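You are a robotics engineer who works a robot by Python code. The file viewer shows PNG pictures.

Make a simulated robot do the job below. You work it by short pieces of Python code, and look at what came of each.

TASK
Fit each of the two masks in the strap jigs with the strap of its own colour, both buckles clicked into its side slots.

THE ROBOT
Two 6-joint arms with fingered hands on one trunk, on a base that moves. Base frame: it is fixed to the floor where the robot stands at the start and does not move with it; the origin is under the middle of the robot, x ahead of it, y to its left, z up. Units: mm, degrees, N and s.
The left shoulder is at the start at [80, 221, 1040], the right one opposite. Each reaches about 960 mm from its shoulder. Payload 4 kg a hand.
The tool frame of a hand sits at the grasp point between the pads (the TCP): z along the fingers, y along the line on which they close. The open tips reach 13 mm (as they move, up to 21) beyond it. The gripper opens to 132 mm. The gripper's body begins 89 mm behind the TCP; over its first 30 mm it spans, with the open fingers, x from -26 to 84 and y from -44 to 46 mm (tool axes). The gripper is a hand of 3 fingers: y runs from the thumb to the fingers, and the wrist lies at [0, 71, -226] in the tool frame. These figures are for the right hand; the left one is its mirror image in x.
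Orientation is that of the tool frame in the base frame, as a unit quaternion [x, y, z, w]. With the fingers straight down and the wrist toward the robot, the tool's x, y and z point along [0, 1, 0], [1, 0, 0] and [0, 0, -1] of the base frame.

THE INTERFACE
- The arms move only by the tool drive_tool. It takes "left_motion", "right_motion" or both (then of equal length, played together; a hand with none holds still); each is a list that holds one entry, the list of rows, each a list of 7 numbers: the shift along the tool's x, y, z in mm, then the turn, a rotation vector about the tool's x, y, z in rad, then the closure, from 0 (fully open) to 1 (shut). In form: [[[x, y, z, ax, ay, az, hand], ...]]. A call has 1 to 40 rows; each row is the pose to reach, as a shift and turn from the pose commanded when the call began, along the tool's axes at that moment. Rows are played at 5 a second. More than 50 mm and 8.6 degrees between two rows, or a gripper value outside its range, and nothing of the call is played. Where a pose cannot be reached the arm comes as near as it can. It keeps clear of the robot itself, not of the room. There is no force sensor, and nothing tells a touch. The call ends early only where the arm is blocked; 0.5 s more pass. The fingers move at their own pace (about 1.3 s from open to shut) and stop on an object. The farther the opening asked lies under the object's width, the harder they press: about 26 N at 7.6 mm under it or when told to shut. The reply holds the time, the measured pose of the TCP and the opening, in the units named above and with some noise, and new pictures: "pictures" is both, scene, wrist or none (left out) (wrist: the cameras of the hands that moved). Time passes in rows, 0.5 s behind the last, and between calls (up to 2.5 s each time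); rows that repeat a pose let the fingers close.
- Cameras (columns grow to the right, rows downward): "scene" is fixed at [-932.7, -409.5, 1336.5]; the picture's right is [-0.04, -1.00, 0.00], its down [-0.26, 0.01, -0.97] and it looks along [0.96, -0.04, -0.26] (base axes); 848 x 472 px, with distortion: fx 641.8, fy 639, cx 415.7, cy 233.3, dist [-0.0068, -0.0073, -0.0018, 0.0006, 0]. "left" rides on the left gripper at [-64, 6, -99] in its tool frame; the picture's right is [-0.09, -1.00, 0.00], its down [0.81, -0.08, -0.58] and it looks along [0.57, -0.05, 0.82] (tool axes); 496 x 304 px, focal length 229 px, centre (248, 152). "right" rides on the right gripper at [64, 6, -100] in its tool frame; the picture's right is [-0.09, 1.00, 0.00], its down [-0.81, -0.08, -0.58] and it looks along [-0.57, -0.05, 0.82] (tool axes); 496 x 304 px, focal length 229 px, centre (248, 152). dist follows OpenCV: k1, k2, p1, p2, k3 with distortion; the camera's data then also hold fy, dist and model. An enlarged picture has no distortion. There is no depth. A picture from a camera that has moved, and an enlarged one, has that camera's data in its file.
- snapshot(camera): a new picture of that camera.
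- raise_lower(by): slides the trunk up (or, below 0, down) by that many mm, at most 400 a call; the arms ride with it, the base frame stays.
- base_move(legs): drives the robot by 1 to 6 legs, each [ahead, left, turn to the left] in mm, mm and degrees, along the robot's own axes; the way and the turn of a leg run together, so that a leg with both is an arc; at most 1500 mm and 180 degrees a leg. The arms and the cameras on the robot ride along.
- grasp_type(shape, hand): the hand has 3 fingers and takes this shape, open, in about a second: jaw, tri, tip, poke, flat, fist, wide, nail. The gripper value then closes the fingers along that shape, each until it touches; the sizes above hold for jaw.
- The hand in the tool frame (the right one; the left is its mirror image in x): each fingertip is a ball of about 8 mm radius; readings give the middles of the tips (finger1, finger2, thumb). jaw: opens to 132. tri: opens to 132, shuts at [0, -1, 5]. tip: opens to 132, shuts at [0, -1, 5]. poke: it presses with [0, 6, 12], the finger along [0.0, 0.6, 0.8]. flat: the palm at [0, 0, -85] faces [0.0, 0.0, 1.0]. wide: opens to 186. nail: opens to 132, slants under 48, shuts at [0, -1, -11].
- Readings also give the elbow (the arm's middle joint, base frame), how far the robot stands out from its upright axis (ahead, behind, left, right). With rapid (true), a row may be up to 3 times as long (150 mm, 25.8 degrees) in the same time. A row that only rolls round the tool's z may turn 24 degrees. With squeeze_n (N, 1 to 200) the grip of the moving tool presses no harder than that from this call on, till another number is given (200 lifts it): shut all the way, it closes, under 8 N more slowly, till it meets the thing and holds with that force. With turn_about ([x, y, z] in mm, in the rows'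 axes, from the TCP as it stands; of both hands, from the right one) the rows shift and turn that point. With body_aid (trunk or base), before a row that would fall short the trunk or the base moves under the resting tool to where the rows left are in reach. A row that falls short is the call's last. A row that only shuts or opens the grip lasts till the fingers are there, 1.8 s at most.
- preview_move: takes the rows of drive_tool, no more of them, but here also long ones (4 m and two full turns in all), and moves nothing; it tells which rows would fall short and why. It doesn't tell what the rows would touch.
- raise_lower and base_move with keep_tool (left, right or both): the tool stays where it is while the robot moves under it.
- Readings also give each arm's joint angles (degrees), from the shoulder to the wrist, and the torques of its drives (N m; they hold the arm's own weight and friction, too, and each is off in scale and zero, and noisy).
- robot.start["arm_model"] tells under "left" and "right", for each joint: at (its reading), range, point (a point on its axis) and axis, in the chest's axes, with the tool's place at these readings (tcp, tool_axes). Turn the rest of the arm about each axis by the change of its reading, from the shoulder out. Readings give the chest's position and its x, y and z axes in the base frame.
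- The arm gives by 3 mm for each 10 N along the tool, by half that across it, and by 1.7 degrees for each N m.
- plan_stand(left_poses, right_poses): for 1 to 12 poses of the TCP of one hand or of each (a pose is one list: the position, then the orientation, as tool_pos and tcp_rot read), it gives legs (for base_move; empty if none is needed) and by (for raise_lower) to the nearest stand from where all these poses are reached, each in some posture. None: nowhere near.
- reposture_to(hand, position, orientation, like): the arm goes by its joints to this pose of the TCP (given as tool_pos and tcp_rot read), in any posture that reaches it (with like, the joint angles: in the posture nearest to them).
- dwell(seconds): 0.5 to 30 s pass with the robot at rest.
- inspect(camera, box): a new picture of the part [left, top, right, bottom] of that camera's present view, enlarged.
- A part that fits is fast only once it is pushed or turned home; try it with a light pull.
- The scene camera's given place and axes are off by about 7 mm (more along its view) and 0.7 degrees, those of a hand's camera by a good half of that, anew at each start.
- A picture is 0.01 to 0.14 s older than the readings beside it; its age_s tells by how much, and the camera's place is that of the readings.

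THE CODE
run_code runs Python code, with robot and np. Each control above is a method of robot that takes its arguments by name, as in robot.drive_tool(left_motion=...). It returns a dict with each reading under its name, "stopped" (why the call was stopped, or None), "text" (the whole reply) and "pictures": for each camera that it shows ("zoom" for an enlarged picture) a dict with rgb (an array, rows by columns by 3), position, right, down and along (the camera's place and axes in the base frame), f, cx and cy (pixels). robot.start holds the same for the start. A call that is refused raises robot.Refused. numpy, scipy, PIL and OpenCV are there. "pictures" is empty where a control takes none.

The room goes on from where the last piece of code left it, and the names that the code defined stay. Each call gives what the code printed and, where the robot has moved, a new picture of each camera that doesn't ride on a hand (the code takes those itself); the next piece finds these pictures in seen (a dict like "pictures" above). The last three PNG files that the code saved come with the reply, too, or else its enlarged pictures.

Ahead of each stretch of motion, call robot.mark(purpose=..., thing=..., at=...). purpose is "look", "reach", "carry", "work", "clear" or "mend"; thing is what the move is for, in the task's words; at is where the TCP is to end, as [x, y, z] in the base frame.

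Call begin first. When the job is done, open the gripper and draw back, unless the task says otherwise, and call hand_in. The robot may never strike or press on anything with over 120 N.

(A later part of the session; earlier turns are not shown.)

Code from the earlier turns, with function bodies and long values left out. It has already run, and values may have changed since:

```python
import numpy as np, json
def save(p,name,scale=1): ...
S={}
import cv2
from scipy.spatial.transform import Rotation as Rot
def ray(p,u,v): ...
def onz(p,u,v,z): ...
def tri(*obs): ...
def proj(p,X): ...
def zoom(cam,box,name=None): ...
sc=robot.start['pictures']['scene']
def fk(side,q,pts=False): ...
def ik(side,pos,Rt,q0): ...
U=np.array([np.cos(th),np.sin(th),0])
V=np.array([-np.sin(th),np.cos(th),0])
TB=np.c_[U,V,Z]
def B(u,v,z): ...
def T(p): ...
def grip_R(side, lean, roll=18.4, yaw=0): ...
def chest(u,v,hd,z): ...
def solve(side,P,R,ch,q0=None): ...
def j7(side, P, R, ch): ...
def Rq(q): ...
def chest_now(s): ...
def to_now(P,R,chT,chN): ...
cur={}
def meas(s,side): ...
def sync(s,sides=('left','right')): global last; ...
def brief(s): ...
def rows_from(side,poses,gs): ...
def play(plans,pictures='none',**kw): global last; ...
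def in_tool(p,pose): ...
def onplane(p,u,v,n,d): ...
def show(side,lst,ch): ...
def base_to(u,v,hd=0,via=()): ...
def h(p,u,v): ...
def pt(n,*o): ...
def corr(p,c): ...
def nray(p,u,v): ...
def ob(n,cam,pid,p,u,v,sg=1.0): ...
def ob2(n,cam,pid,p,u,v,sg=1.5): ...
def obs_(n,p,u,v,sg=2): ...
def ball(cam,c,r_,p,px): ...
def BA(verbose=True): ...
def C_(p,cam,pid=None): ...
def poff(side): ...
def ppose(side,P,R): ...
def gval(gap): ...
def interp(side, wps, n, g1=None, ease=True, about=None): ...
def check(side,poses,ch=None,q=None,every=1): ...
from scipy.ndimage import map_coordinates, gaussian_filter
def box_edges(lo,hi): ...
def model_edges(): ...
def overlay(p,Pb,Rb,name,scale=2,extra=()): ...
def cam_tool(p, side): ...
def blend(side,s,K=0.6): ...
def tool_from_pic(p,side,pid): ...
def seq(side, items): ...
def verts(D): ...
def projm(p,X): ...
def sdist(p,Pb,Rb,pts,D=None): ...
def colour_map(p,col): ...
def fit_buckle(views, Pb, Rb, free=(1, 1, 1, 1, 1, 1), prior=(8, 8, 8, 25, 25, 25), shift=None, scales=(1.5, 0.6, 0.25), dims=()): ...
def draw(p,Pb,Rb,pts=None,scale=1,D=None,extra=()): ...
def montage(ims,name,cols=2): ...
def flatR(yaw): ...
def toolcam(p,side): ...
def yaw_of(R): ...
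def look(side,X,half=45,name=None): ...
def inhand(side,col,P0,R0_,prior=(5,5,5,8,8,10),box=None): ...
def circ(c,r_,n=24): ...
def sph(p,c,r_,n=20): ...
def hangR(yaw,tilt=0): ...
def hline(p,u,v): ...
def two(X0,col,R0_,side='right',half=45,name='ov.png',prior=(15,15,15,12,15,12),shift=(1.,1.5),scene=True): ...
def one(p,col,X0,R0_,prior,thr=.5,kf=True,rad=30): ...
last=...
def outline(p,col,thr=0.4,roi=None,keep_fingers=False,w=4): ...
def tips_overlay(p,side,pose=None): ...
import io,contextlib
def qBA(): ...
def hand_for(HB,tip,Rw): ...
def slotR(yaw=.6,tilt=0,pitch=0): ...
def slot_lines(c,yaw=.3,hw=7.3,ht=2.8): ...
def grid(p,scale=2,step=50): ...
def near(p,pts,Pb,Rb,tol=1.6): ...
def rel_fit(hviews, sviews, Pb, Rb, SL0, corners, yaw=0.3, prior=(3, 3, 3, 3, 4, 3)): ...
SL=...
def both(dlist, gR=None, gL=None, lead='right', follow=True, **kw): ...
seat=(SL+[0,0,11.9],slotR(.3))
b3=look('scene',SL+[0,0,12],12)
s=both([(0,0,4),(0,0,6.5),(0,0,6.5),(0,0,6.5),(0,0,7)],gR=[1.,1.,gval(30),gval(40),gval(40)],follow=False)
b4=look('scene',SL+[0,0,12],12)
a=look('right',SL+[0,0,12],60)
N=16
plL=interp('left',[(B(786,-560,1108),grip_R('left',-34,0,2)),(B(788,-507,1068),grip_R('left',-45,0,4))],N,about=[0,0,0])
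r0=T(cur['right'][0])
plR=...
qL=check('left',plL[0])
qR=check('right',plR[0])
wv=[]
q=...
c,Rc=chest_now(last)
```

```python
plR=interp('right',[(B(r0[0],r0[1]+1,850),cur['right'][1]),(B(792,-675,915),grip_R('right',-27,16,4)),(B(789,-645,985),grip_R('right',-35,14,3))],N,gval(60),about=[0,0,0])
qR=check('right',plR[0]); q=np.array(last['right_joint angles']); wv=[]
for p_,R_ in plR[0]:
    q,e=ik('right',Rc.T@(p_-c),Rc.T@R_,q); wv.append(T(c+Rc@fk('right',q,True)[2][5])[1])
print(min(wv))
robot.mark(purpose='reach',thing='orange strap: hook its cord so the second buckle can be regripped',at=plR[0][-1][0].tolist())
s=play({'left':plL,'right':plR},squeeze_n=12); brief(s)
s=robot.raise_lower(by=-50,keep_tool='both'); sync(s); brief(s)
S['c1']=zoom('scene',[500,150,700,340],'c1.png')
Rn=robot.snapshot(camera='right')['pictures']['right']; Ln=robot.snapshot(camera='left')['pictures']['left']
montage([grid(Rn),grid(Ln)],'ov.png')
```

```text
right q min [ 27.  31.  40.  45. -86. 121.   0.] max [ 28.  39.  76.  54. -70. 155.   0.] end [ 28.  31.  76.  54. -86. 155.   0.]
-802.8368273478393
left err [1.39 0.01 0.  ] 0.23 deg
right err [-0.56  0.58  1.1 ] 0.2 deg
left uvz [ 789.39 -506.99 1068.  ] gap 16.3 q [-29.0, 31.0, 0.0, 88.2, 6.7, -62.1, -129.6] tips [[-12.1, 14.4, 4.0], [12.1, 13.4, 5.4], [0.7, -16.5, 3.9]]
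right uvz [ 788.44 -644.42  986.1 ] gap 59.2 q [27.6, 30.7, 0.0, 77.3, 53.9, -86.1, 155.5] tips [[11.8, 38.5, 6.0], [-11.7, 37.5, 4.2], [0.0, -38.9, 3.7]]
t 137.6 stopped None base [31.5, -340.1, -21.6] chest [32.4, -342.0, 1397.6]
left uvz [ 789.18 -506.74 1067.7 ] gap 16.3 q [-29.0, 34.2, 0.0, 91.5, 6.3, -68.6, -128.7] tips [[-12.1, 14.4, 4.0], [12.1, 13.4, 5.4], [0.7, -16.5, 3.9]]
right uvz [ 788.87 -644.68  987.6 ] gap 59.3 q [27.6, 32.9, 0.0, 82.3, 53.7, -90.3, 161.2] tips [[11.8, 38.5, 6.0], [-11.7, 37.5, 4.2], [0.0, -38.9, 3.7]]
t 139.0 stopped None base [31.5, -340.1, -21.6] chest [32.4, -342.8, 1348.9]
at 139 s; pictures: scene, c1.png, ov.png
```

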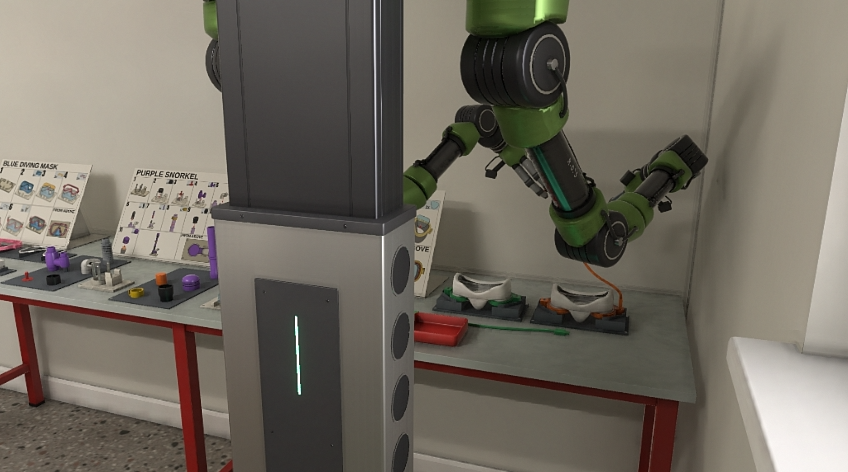

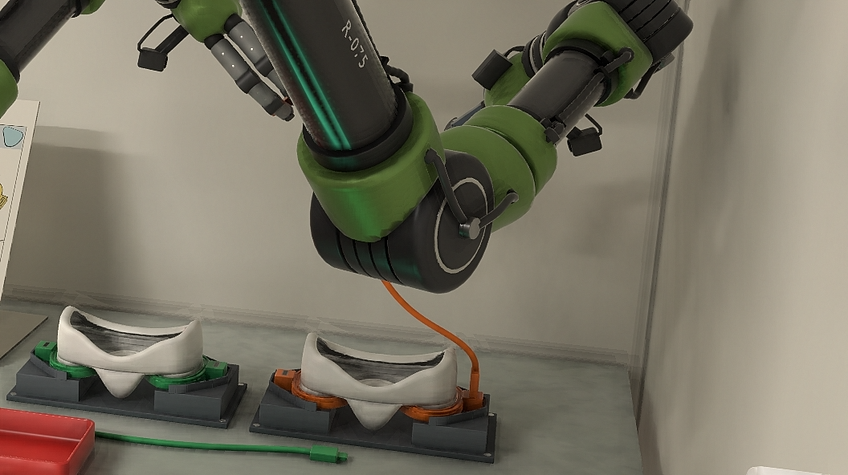

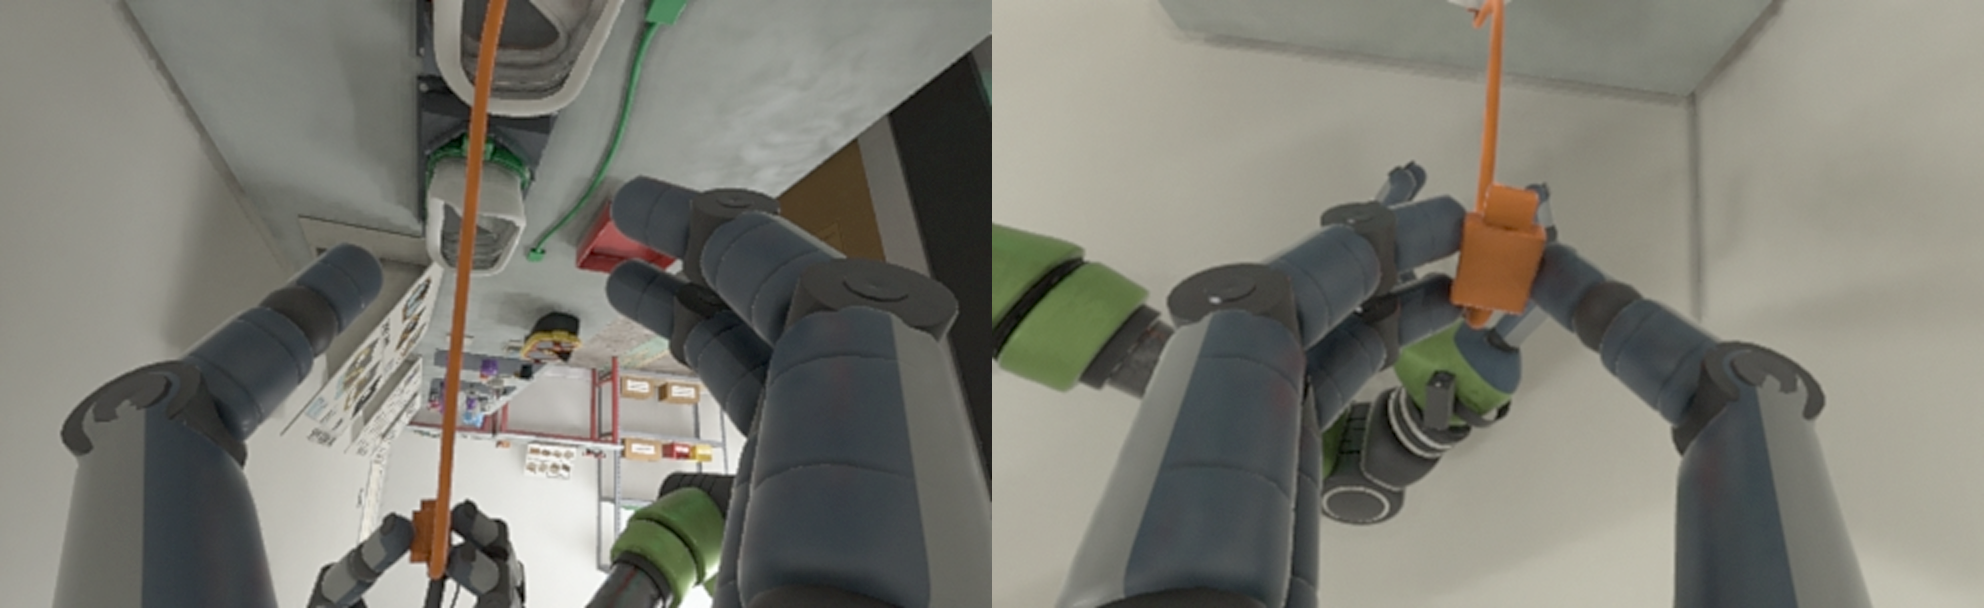

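```python
p=C_(S['c1'],'scene')
cs=np.array([T(onplane(p,u,v,U,789)) for u,v in [(475,378),(474,362),(464,346),(440,330),(415,313),(398,298),(386,283)]]); print(cs)
out=[]
for y in [30,70,110,150,190,230,262]:
    zz=C_(zoom('right',[195,y-25,277,y+25]),'right'); m=colour_map(zz,'orange'); im=np.asarray(zz['rgb'],float); ch=im[...,0]-im[...,2]
    ws=[];cx=[]
    for r_ in range(140,165):
        row=ch[r_]; k=np.argmax(gaussian_filter(row*(m[r_]>.4),6)); pk=np.median(row[max(0,k-8):k+8]); bg=np.median(row); th_=(pk+bg)/2
        l=k
        while row[l]>th_*.8 and l>0: l-=1
        h_=k
        while row[h_]>th_*.8 and h_<495: h_+=1
        ws.append(h_-l-1); cx.append((h_+l)/2+.5)
    w=np.median(ws); o,d=ray(zz,np.mean(cx),152.5); dep=5.7*zz['f']/w; X=o+d*dep/(d@zz['along']); out.append(T(X)); print(y,w,T(X))
print('root',T(cur['left'][0]+cur['left'][1]@[11,-1,2]))
```

```text
[[ 789.   -693.45  810.03]
 [ 789.   -691.28  825.78]
 [ 789.   -681.07  840.47]
 [ 789.   -658.25  853.64]
 [ 789.   -634.33  867.77]
 [ 789.   -617.74  880.83]
 [ 789.   -605.71  894.42]]
30 47.0 [ 796.87 -623.16  893.47]
70 45.0 [ 795.91 -606.76  916.08]
110 44.0 [ 794.39 -592.59  942.88]
150 43.0 [ 792.99 -577.74  970.94]
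190 43.0 [ 789.23 -566.97 1000.93]
230 44.0 [ 790.13 -559.88 1031.38]
262 111.0 [ 798.56 -670.77 1043.16]
root [ 790.78 -515.84 1074.08]
at 139 s; pictures: 288_zoom.png, 289_zoom.png, 290_zoom.png
```

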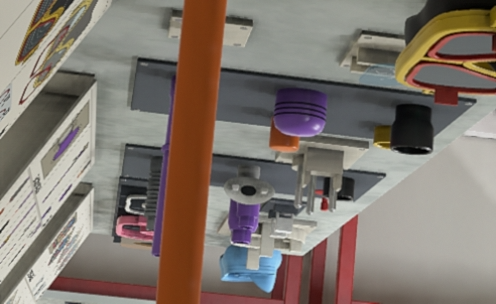

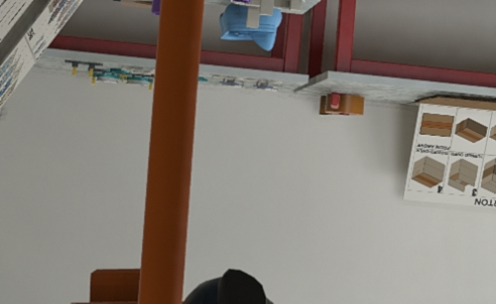

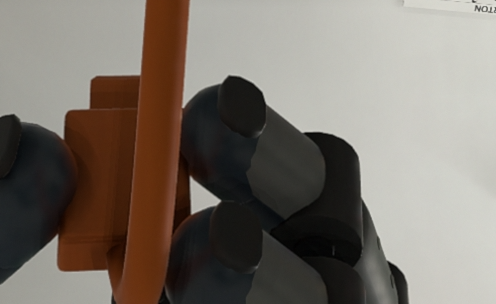

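```python
Rcg=grip_R('right',-38,16,7); Pc=B(792,-564,962)+Rcg@np.array([0,0,25.])
pl=interp('right',[(Pc,Rcg)],8,about=[0,0,0]); check('right',pl[0])
print(robot.preview_move(right_motion=[rows_from('right',*pl)])['text'])
s=play({'right':pl}); blend('right',s,.5)
Rn=robot.snapshot(camera='right')['pictures']['right']; Ln=robot.snapshot(camera='left')['pictures']['left']
montage([grid(Rn),grid(Ln)],'ov.png')
```

```text
right q min [ 19.  27.  81.  54. -90. 159.   0.] max [ 27.  32.  82.  56. -84. 161.   0.] end [ 19.  27.  81.  56. -84. 159.   0.]
every row is in reach
right fingertips at the last pose, as now bent (base frame): [[501.0, -803.0, 923.0], [500.0, -784.0, 938.0], [576.0, -797.0, 945.0]]
right err [-0.58  0.05 -0.5 ] 0.42 deg
at 141 s; pictures: scene, ov.png
```

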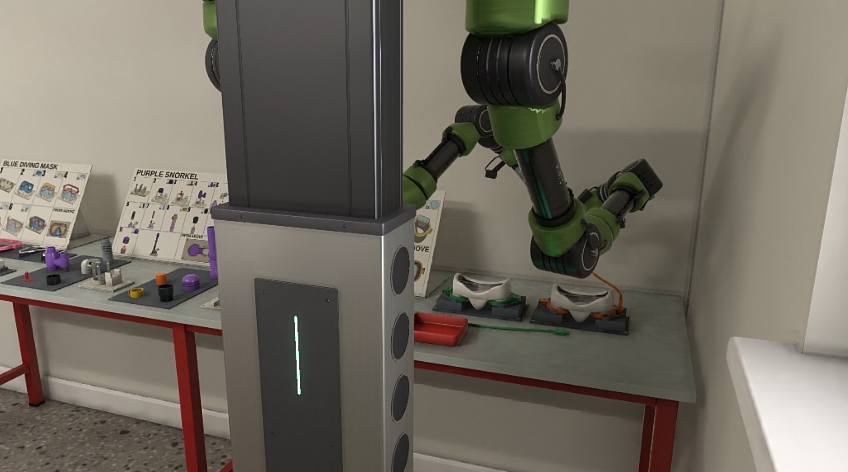

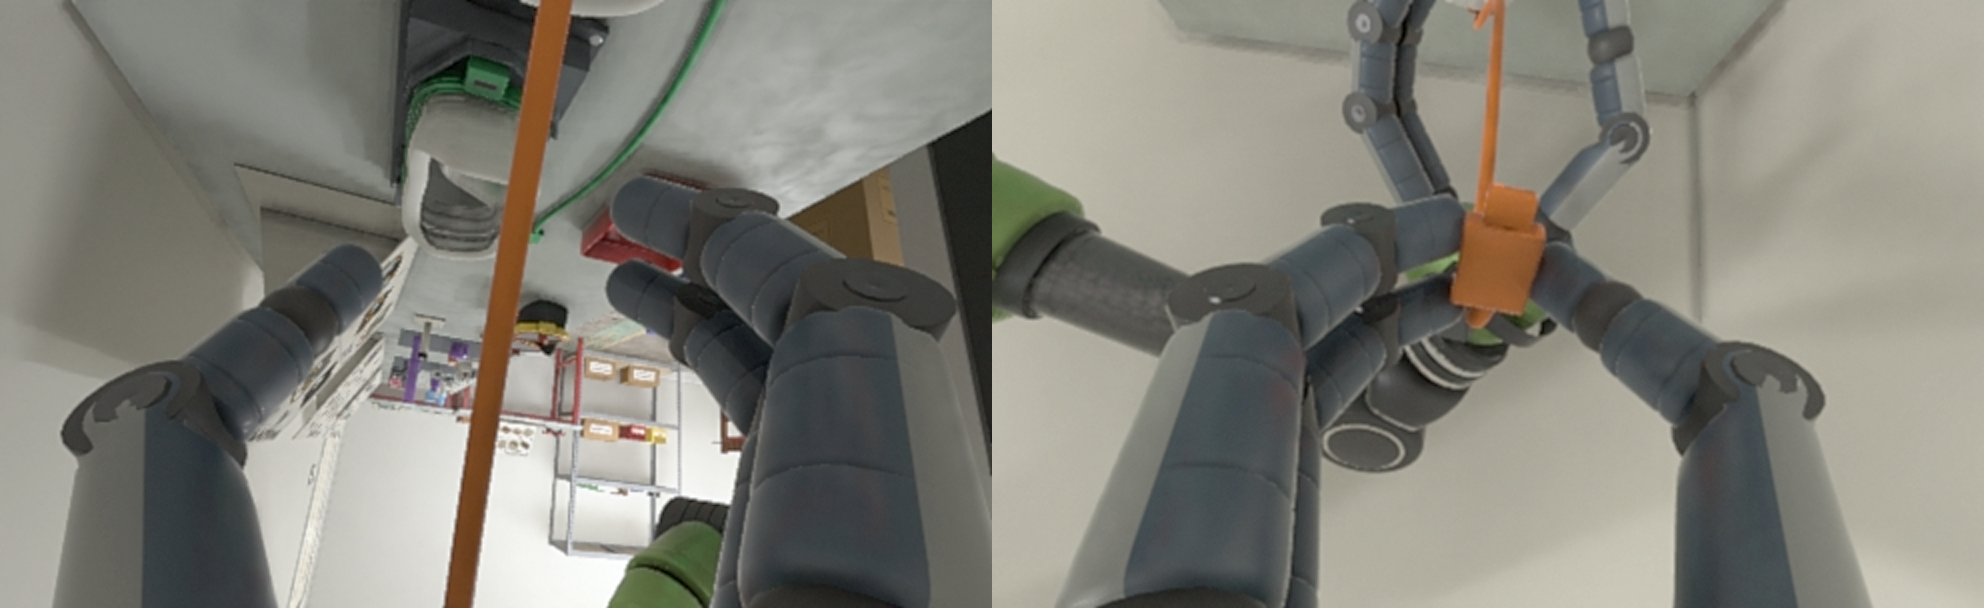

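```python
s=play({'right':([cur['right']]*2,[1.,1.])},squeeze_n=12); print(s['right_finger_gap'],s['right_fingertips'])
N=18; RLq=grip_R('left',-45,0,4)
plR=interp('right',[(B(790,-585,968),grip_R('right',-32,14,5)),(B(789,-608,984),grip_R('right',-26,12,4))],N,about=[0,0,0]); check('right',plR[0])
plL=interp('left',[(B(789,-493,1005),RLq),(B(789,-512,930),RLq),(B(789,-572,876),grip_R('left',-47,0,4))],N,about=[0,0,0]); check('left',plL[0])
print([round(np.linalg.norm(a_[0]-b_[0])) for a_,b_ in zip(plL[0],plR[0])])
print(robot.preview_move(left_motion=[rows_from('left',*plL)],right_motion=[rows_from('right',*plR)])['text'])
robot.mark(purpose='carry',thing='orange strap: hang the second buckle from the hooked cord',at=plL[0][-1][0].tolist())
s=play({'left':plL,'right':plR}); brief(s); blend('left',s,.5); blend('right',s,.5)
S['c2']=zoom('scene',[490,220,650,340],'c2.png')
Rn=robot.snapshot(camera='right')['pictures']['right']; Ln=robot.snapshot(camera='left')['pictures']['left']
montage([grid(Rn),grid(Ln)],'ov.png')
```

```text
right err [-0.5  -0.27 -0.45] 0.21 deg
0.1 [[12.4, 1.4, 3.9], [-11.7, 2.4, 3.9], [-0.4, -4.2, 2.0]]
right q min [ 19.  27.  82.  43. -90. 159.   0.] max [ 21.  30.  90.  56. -84. 164.   0.] end [ 21.  30.  90.  43. -90. 164.   0.]
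left q min [ -34.   27.   60.    4.  -68. -131.    0.] max [ -28.   34.   91.    8.  -34. -125.    0.] end [ -34.   32.   60.    4.  -34. -125.    0.]
[127, 120, 112, 104, 96, 89, 82, 78, 77, 79, 84, 90, 95, 99, 104, 108, 111, 114]
every row is in reach
left fingertips at the last pose, as now bent (base frame): [[514.0, -811.0, 863.0], [509.0, -826.0, 881.0], [541.0, -827.0, 873.0]]
right fingertips at the last pose, as now bent (base frame): [[512.0, -862.0, 974.0], [513.0, -840.0, 984.0], [519.0, -853.0, 982.0]]
left err [-0.3   1.53 -1.5 ] 0.07 deg
right err [ 0.44  0.68 -0.6 ] 0.3 deg
left uvz [ 788.7  -570.47  874.5 ] gap 16.3 q [-34.2, 31.8, 0.0, 61.3, 3.7, -34.5, -125.3] tips [[-12.1, 14.4, 4.0], [12.1, 13.4, 5.4], [0.3, -17.0, 2.4]]
right uvz [ 789.44 -607.32  983.4 ] gap 0.1 q [21.2, 30.1, 0.0, 90.1, 43.2, -90.0, 164.2] tips [[11.7, 1.4, 4.9], [-11.7, 2.4, 3.9], [-0.4, -4.2, 2.0]]
t 148.3 stopped None base [31.5, -340.1, -21.6] chest [32.1, -342.6, 1349.1]
at 148 s; pictures: scene, c2.png, ov.png
```

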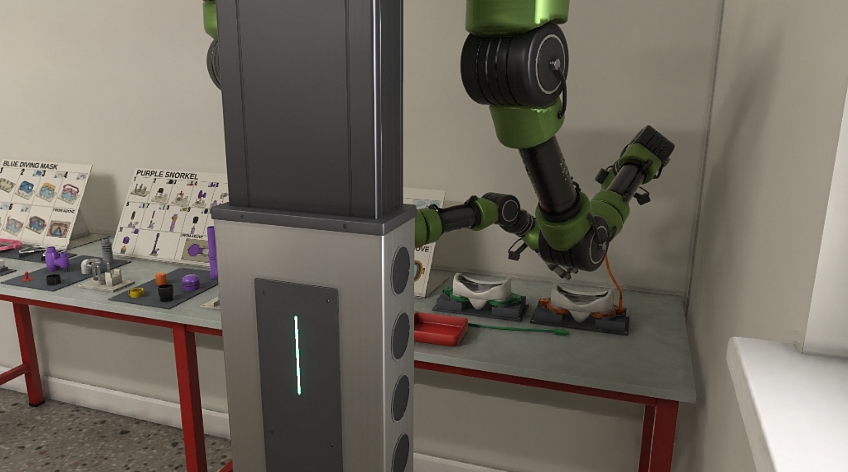

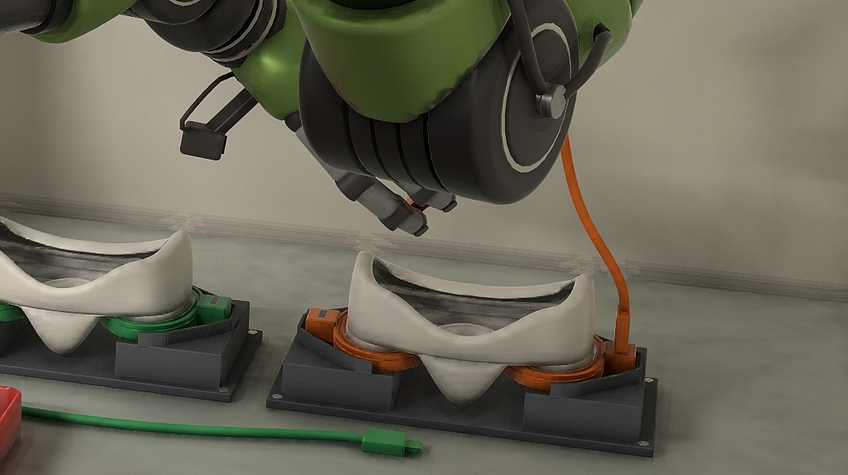

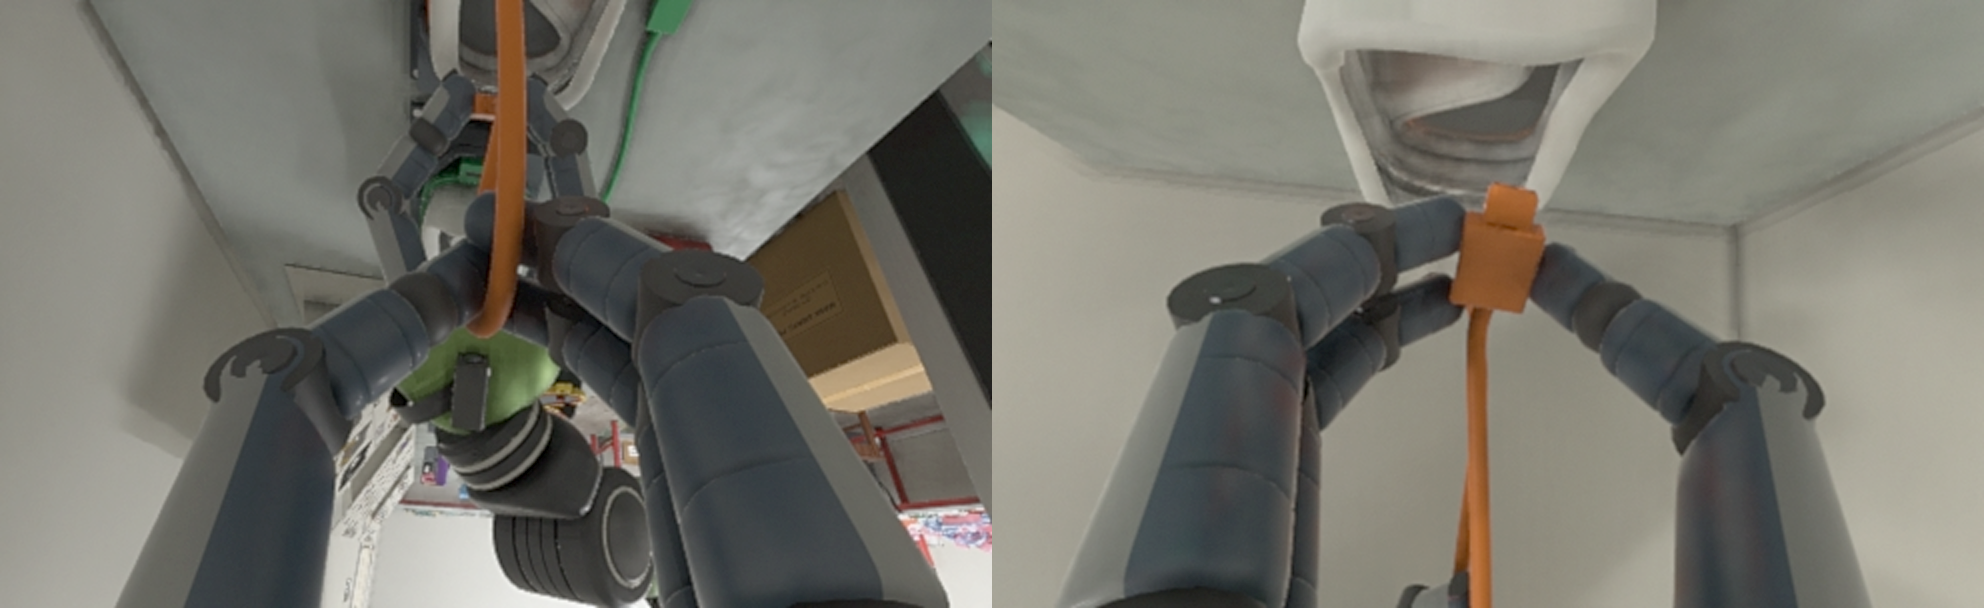

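```python
robot.mark(purpose='reach',thing='orange strap: regrip the hanging buckle for its slot',at=B(789,-560,880).tolist())
p0,R0_=cur['left']
plL=interp('left',[ppose('left',B(789,-558,880),grip_R('left',-33,14,0))],6,gval(48))
plL=([(p0,R0_)]*2+plL[0],[gval(48)]*8); check('left',plL[0])
s=play({'left':plL}); print(s['left_fingertips']); blend('left',s,.5)
ims=[]
for i in range(3):
    X0=B(789,-580,868); a=look('left',X0,80); b=look('scene',X0,25); r_=look('right',X0,50); ims+=[a['rgb'],r_['rgb']]
    if i<2: last=robot.dwell(seconds=0.5)
montage(ims,'ov.png'); save(b,'b.png')
```

```text
left q min [ -34.   32.   61.    4.  -41. -152.    0.] max [ -33.   35.   62.   10.  -34. -126.    0.] end [ -33.   35.   62.   10.  -41. -152.    0.]
left err [-1.78 -1.46 -0.74] 0.27 deg
[[-11.7, 32.1, 4.8], [12.6, 31.9, 4.6], [0.1, -32.9, 4.0]]
at 156 s; pictures: scene, ov.png, b.png
```

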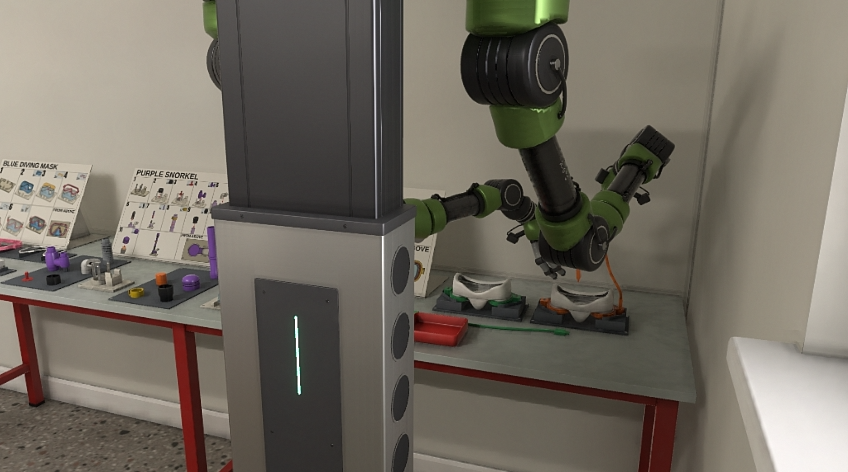

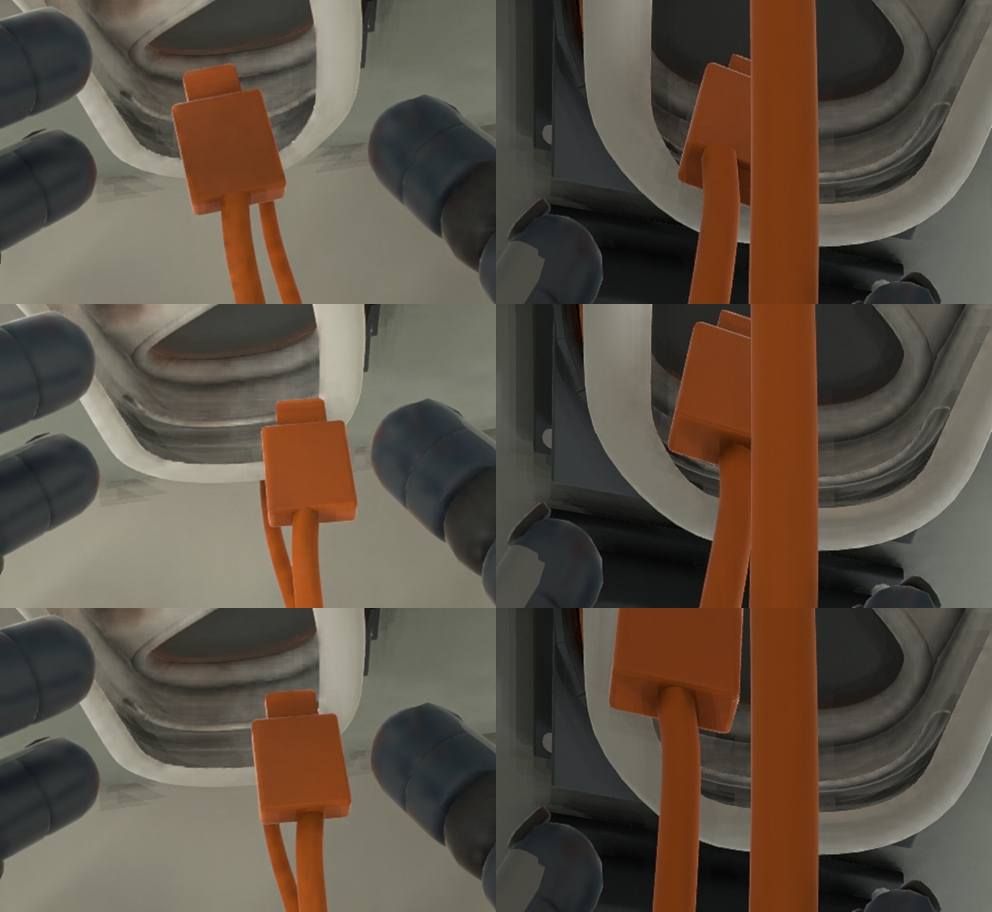

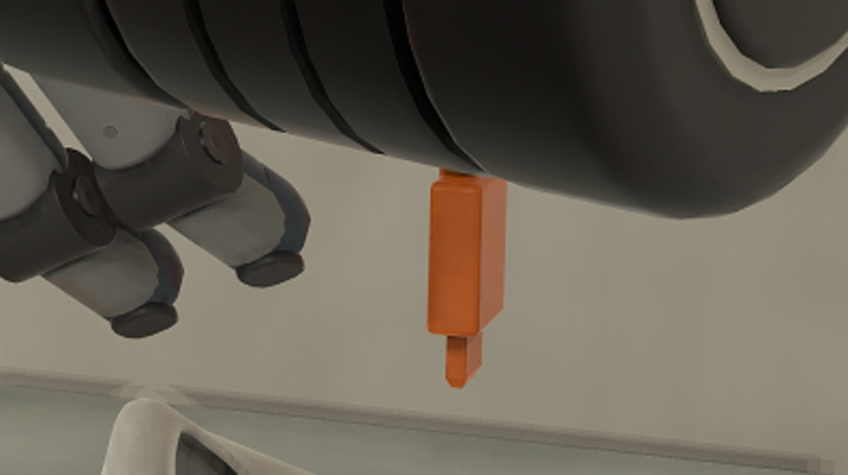

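```python
def track(side,X0,col='orange',half=70):
    a=look(side,X0,half); p=C_(a,side); pts=outline(p,col,keep_fingers=True)
    m=(colour_map(a,col)>.5).astype(np.uint8); dt=cv2.distanceTransform(m,cv2.DIST_L2,5); y,x=np.unravel_index(np.argmax(gaussian_filter(dt,3)),dt.shape)
    o,d=ray(p,x,y); Xi=o+d*((X0-o)@d)
    k=p['f']/((Xi-p['position'])@p['along']); pts=pts[np.linalg.norm(pts-[x,y],axis=1)<26*k]
    f=io.StringIO()
    with contextlib.redirect_stdout(f): Pb,Rb=fit_buckle([(p,pts)],Xi,hangR(0),prior=(20,20,20,10,20,12),scales=(4,1.5,.6,.25))
    print(last['time_s'],T(Pb),'yaw',round(yaw_of(Rb),1),'L',TB.T@Rb[:,1]*57,f.getvalue()[8:35]); return Pb,Rb,draw(p,Pb,Rb,pts)
X0=B(792,-592,868); ims=[]
for dt_ in [6,.5,.5,.5]:
    last=robot.dwell(seconds=dt_); ims.append(track('left',X0)[2])
montage(ims,'ov.png')
```

```text
165.2 [ 797.22 -593.12  865.39] yaw -5.5 L [ -0.98  -5.13 -56.76] ['140/189 rms 0.06'] sd [0.
166.6 [ 797.17 -592.61  865.43] yaw -5.3 L [ -0.94  -5.01 -56.77] ['140/188 rms 0.06'] sd [0.
168.0 [ 797.2  -592.42  865.35] yaw -5.7 L [ -0.91  -4.71 -56.8 ] ['140/189 rms 0.06'] sd [0.
169.5 [ 797.28 -591.98  865.41] yaw -5.7 L [ -0.86  -4.65 -56.8 ] ['140/189 rms 0.05'] sd [0.
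at 170 s; pictures: scene, ov.png
```

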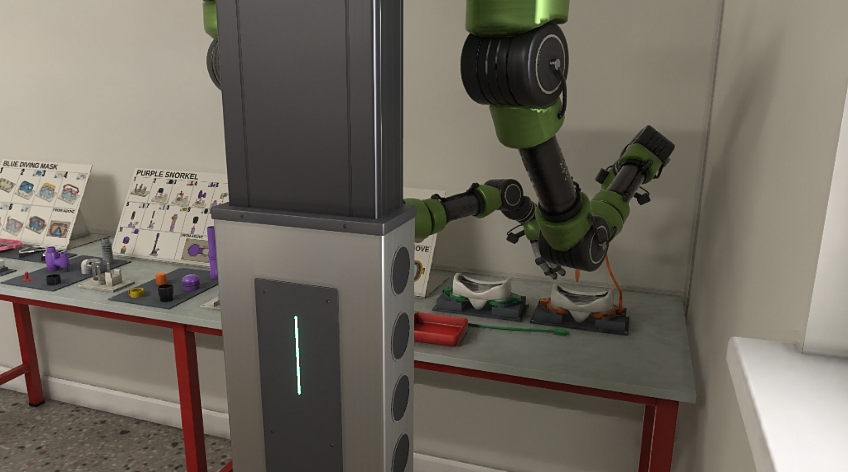

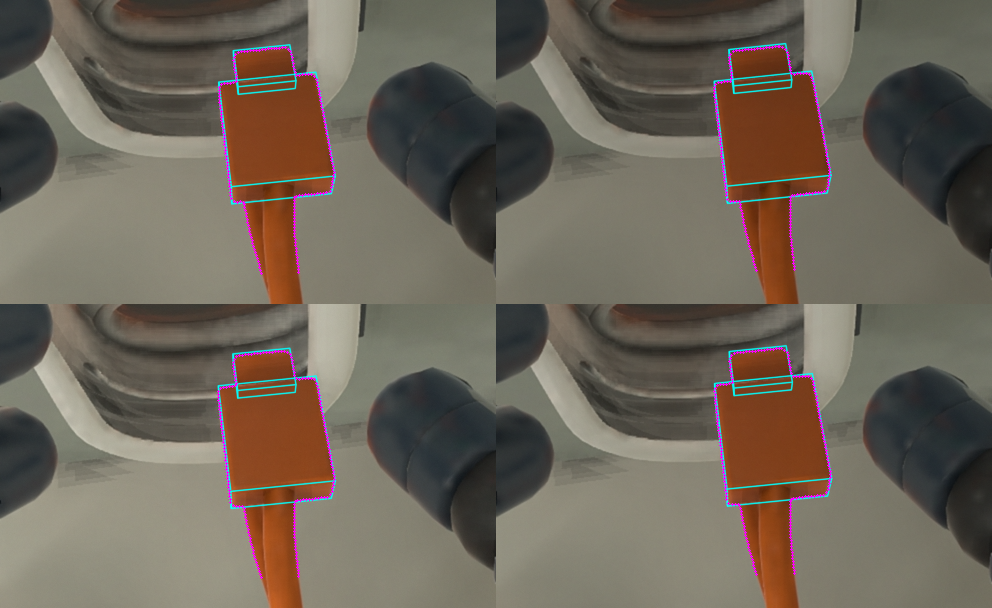

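```python
def track_pic(a,side,X0,col='orange'):
    p=C_(a,side); pts=outline(p,col,keep_fingers=True)
    m=(colour_map(a,col)>.5).astype(np.uint8); dt=cv2.distanceTransform(m,cv2.DIST_L2,5); y,x=np.unravel_index(np.argmax(gaussian_filter(dt,3)),dt.shape)
    o,d=ray(p,x,y); Xi=o+d*((X0-o)@d)
    k=p['f']/((Xi-p['position'])@p['along']); pts=pts[np.linalg.norm(pts-[x,y],axis=1)<26*k]
    f=io.StringIO()
    with contextlib.redirect_stdout(f): Pb,Rb=fit_buckle([(p,pts)],Xi,hangR(0),prior=(20,20,20,10,20,12),scales=(4,1.5,.6,.25))
    print(T(Pb),'yaw',round(yaw_of(Rb),1),'L',TB.T@Rb[:,1]*57,f.getvalue()[8:35]); return Pb,Rb,draw(p,Pb,Rb,pts)
def sample(side,X0,dts,col='orange',half=70):
    global last
    c=proj(C_(robot.snapshot(camera=side)['pictures'][side],side),X0); hh=half*304/496; box=[c[0]-half,c[1]-hh,c[0]+half,c[1]+hh]; out=[]
    for d in dts:
        last=robot.dwell(seconds=d); out.append((last['time_s'],zoom(side,box)))
    res=[]
    for t_,a in out: print(t_,a['age_s'],end=' '); res.append(track_pic(a,side,X0,col))
    return res
res=sample('left',B(795,-588,866),[.5,.5,.5,.5])
```

```text
172.0 0.038 [ 795.22 -591.14  865.33] yaw -6.1 L [ -2.03  -3.94 -56.83] ['146/196 rms 0.06'] sd [0.
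172.7 0.015 [ 795.04 -591.34  865.31] yaw -6.2 L [ -2.05  -3.99 -56.82] ['144/195 rms 0.05'] sd [0.
173.5 0.028 [ 795.54 -591.46  865.4 ] yaw -6.0 L [ -1.76  -4.13 -56.82] ['144/193 rms 0.06'] sd [0.
174.1 0.041 [ 795.82 -591.76  865.27] yaw -6.2 L [ -1.7   -4.11 -56.83] ['143/194 rms 0.05'] sd [0.
at 174 s; pictures: scene, 342_zoom.png, 344_zoom.png, 346_zoom.png
```

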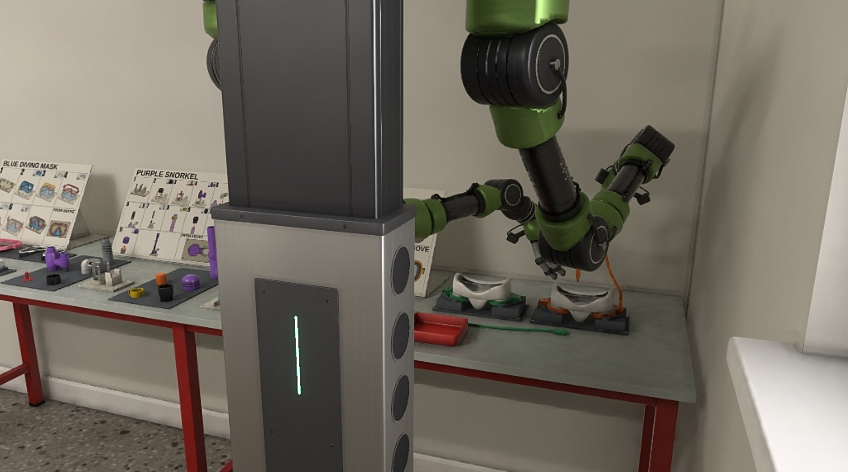

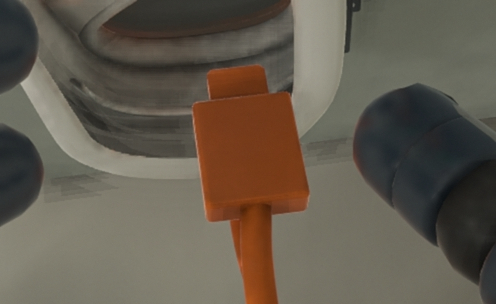

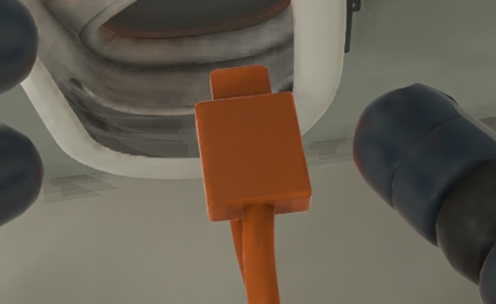

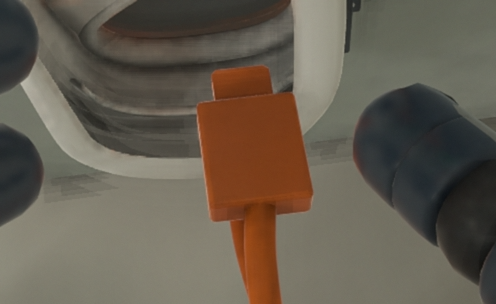

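```python
X0=B(795,-590,866)
c=proj(C_(robot.snapshot(camera='left')['pictures']['left'],'left'),X0); box=[c[0]-70,c[1]-43,c[0]+70,c[1]+43]
cs_=proj(C_(sc,'scene'),X0); boxs=[cs_[0]-22,cs_[1]-12,cs_[0]+22,cs_[1]+12]
out=[]
for i in range(4):
    z=robot.inspect(camera='left',box=[int(x) for x in box]); out.append(z['pictures']['zoom']); print(z['text'][:60].replace('\n',' | '),z.get('taken'))
outs=[zoom('scene',boxs) for i in range(4)]
for a in out: track_pic(a,'left',X0)
for b in outs: one(C_(b,'scene'),'orange',X0,hangR(-6),(1,20,20,5,15,8),thr=.35)
```

```text
3.53 times; it has an f, cx and cy of its own None
3.53 times; it has an f, cx and cy of its own None
3.53 times; it has an f, cx and cy of its own None
3.53 times; it has an f, cx and cy of its own None
[ 795.81 -591.51  865.37] yaw -5.9 L [ -1.66  -4.25 -56.82] ['143/192 rms 0.06'] sd [0.
[ 795.81 -591.45  865.38] yaw -5.8 L [ -1.66  -4.36 -56.81] ['143/192 rms 0.06'] sd [0.
[ 795.81 -591.48  865.37] yaw -5.9 L [ -1.65  -4.3  -56.81] ['143/192 rms 0.06'] sd [0.
[ 795.81 -591.47  865.38] yaw -5.9 L [ -1.65  -4.31 -56.81] ['143/192 rms 0.06'] sd [0.
fit inl ['127/162 rms 0.10'] sd [1.   0.33 0.2  0.28 0.22 0.86] shifts [ 0. -0.]
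   buckle [ 795.21 -591.2   864.53] yaw -6.8 L [-0.28 -0.11 -0.95]
fit inl ['127/162 rms 0.10'] sd [1.   0.68 0.2  0.81 0.27 3.74] shifts [ 0. -0.]
   buckle [ 795.25 -591.19  864.52] yaw -6.8 L [-0.28 -0.11 -0.95]
fit inl ['127/162 rms 0.10'] sd [1.   0.69 0.2  0.82 0.28 3.81] shifts [ 0. -0.]
   buckle [ 795.21 -591.2   864.54] yaw -6.8 L [-0.28 -0.11 -0.95]
fit inl ['126/162 rms 0.10'] sd [1.   0.69 0.2  0.82 0.28 3.81] shifts [ 0. -0.]
   buckle [ 795.25 -591.19  864.52] yaw -6.8 L [-0.28 -0.11 -0.95]
at 174 s; pictures: 354_zoom.png, 355_zoom.png, 356_zoom.png
```

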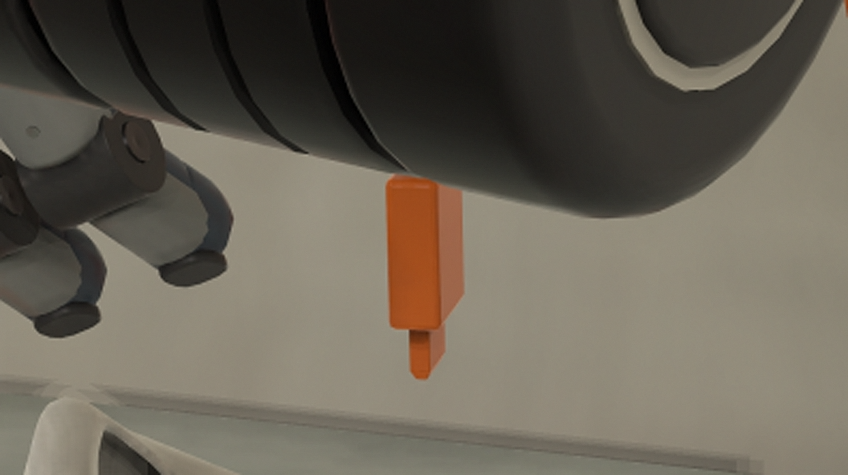

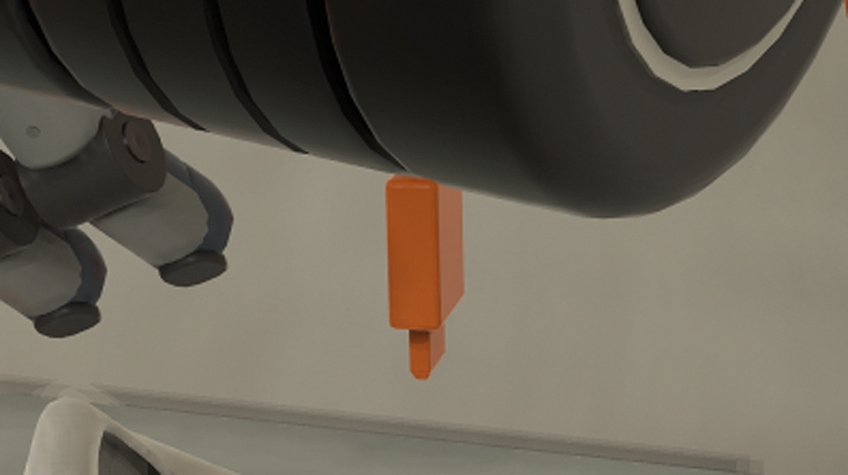

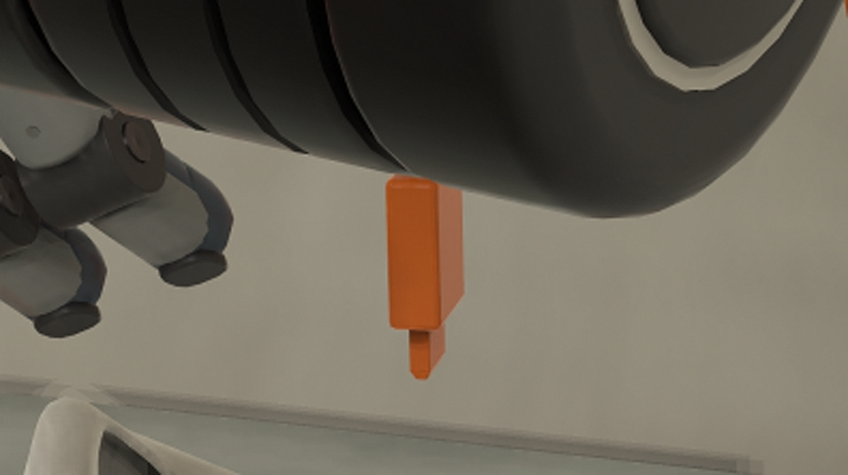

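```python
Pb,Rb,_=track_pic(out[0],'left',X0)
pt_,Rt_=tool_from_pic(out[0],'left',None); print(T(pt_),T(cur['left'][0]))
cur['left']=((pt_+cur['left'][0])/2,cur['left'][1])
def pinch_pose(side,Pb,Rb,lean,roll,Lp=-3.):
    Rrel=Rb@hangR(0).T
    return ppose(side,Pb+Rb@np.array([0,Lp,0.]),Rrel@grip_R(side,-lean,roll,0))
tp=pinch_pose('left',Pb+(cur['left'][0]-pt_),Rb,26,22.5)
pl=interp('left',[tp],7,gval(40)); check('left',pl[0])
print(robot.preview_move(left_motion=[rows_from('left',*pl)])['text'])
s=play({'left':pl}); blend('left',s,.3)
def pinch_check(side,col,Pb,Rb):
    a=look(side,Pb,75); b=look('scene',Pb,22)
    pa=toolcam(a,side); pt_,Rt_=cur[side]; pts=outline(pa,col,keep_fingers=True)
    Ph0,Rh0=Rt_.T@(Pb-pt_),Rt_.T@Rb; k=pa['f']/125; pts=pts[np.linalg.norm(pts-proj(pa,Ph0+Rh0@[0,3,0]),axis=1)<25*k]
    Ph,Rh=fit_buckle([(pa,pts)],Ph0,Rh0,prior=(8,8,8,5,5,6),scales=(4,1.5,.6,.25))
    print('pinch in buckle frame',Rh.T@(poff(side)-Ph),'buckle',T(pt_+Rt_@Ph),'yaw',yaw_of(Rt_@Rh),'L',TB.T@(Rt_@Rh)[:,1]*57)
    pb=C_(b,'scene')
    return Ph,Rh,[draw(pa,Ph,Rh,pts),draw(pb,pt_+Rt_@Ph,Rt_@Rh,extra=tips_overlay(pb,side))]
Ph,Rh,ims=pinch_check('left','orange',Pb,Rb)
last=robot.dwell(seconds=0.85)
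Ph,Rh,im2=pinch_check('left','orange',Pb,Rb); montage(ims+im2,'ov.png')
```

```text
[ 795.81 -591.51  865.37] yaw -5.9 L [ -1.66  -4.25 -56.82] ['143/192 rms 0.06'] sd [0.
[ 788.45 -551.75  879.32] [ 789.56 -551.51  880.07]
left q min [ -35.   35.   46.   11.  -40. -172.    0.] max [ -34.   43.   60.   22.  -35. -154.   10.] end [ -35.   43.   46.   22.  -35. -172.   10.]
left hand would fall short: row 7 (row 7: joint 6 at its end (1 is at the shoulder); short by 4.0 mm and 2.0 degrees; another posture of the arm reaches the last pose; with body_aid the robot looks for a place from which the rows are in reach)
left fingertips at the last pose, as now bent (base frame): [[518.0, -808.0, 855.0], [501.0, -821.0, 866.0], [554.0, -861.0, 873.0]]
left err [-1.39  1.79  3.02] 1.72 deg
fit inl ['130/273 rms 0.12'] sd [0.15 0.5  0.71 1.06 1.39 0.41] shifts [0. 0.]
pinch in buckle frame [-2.18 -4.25  2.28] buckle [ 797.85 -593.39  865.45] yaw -9.10409416829005 L [ -0.57  -1.82 -56.97]
fit inl ['133/270 rms 0.12'] sd [0.15 0.5  0.71 0.99 1.38 0.4 ] shifts [0. 0.]
pinch in buckle frame [-2.14 -4.13  2.08] buckle [ 797.82 -593.21  865.58] yaw -8.923855163862045 L [ -0.95  -2.4  -56.94]
at 177 s; pictures: scene, ov.png
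```

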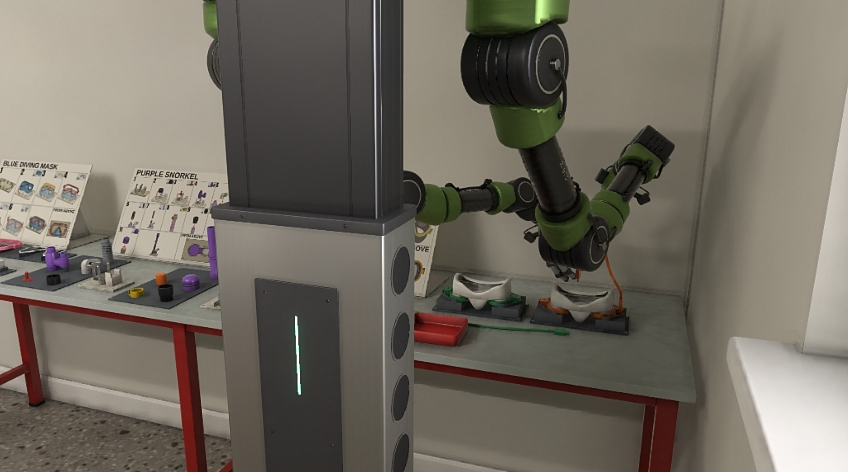

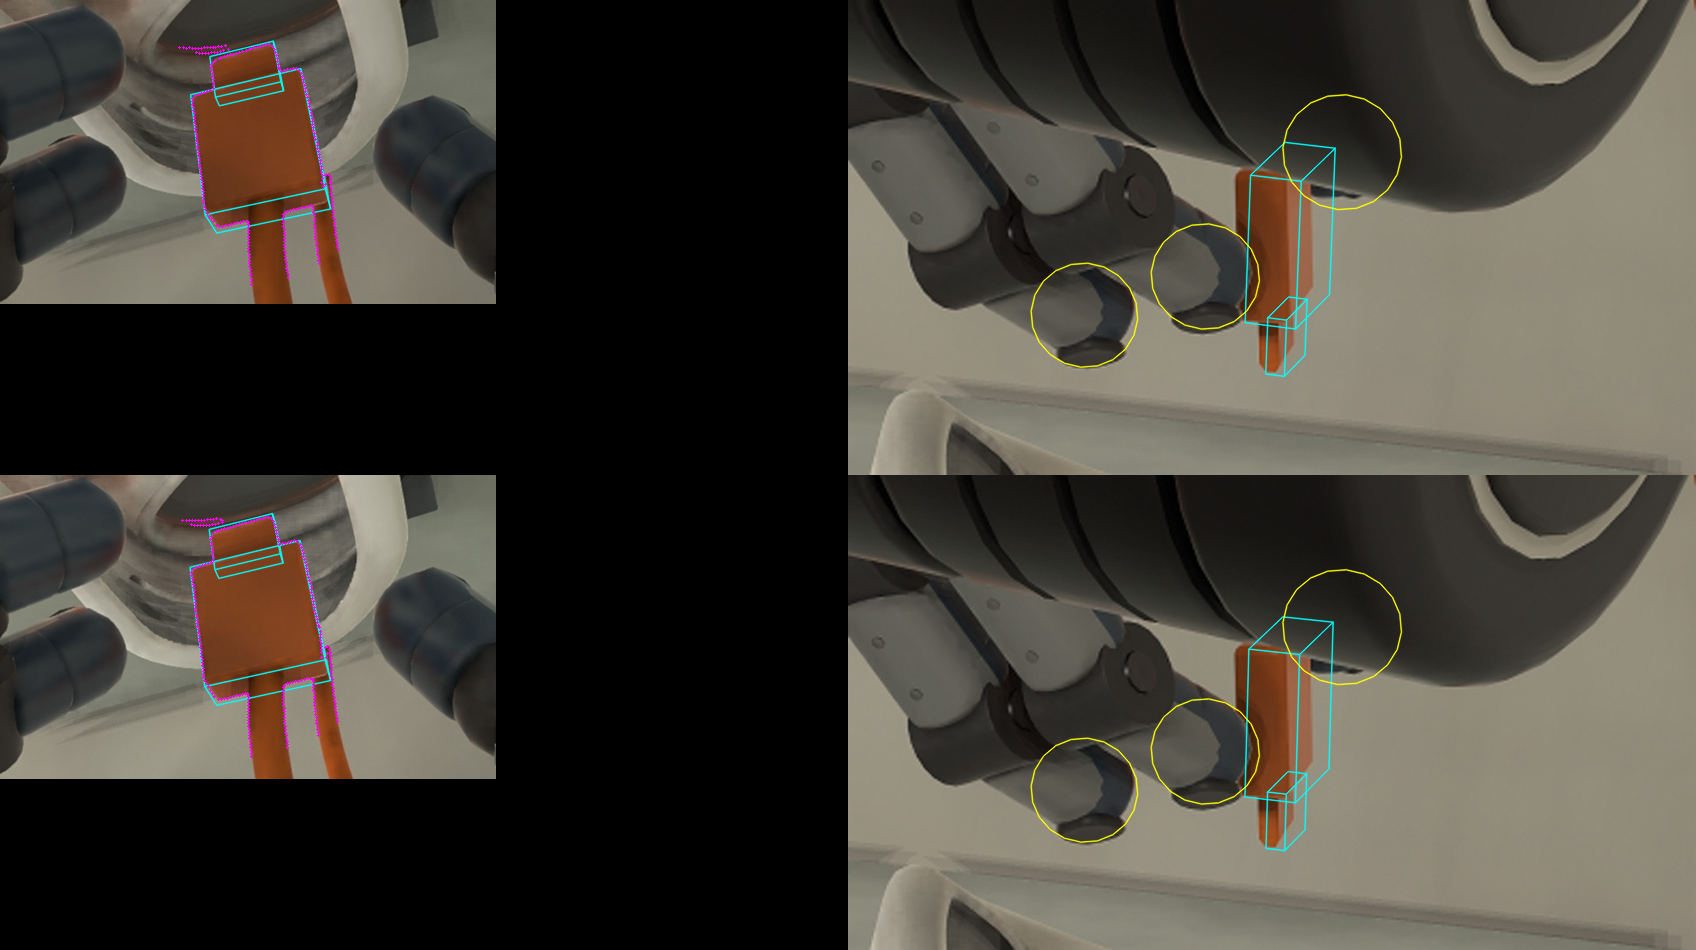

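```python
pt_,Rt_=tool_from_pic(robot.snapshot(camera='left')['pictures']['left'],'left',None)
m=meas(last,'left'); print(T(pt_),T(m[0]),T(cur['left'][0]))
cur['left']=((pt_+m[0])/2,m[1])
Rb=hangR(-6); Rb=Rot.from_rotvec(U*np.radians(-4.3)).as_matrix()@Rot.from_rotvec(V*np.radians(1.3)).as_matrix()@Rb; print(TB.T@Rb[:,1]*57)
Pb=B(796.8,-591.6,865.4)
tp=pinch_pose('left',Pb,Rb,25,18.5,-3.5)
pl=interp('left',[tp],3,gval(30)); check('left',pl[0])
s=play({'left':pl}); blend('left',s,.3); print(s['left_joint angles'])
Ph,Rh,ims=pinch_check('left','orange',Pb,Rb); montage(ims,'ov.png')
```

```text
[ 798.89 -580.89  870.93] [ 798.18 -582.66  872.4 ] [ 799.06 -583.95  870.49]
[ -1.29  -4.27 -56.82]
left q min [ -35.   44.   43.   20.  -35. -172.    0.] max [ -34.   45.   45.   22.  -35. -169.    0.] end [ -35.   45.   43.   20.  -35. -169.    0.]
left err [-0.59 -0.96  0.69] 0.29 deg
[-34.7, 43.8, 0.0, 44.9, 19.6, -35.7, -169.0]
fit inl ['135/300 rms 0.12'] sd [0.14 0.49 0.69 0.98 1.36 0.39] shifts [0. 0.]
pinch in buckle frame [-0.13 -3.12  0.15] buckle [ 796.75 -591.9   865.98] yaw -8.18410608182963 L [ -1.14  -1.85 -56.96]
at 178 s; pictures: scene, ov.png
```

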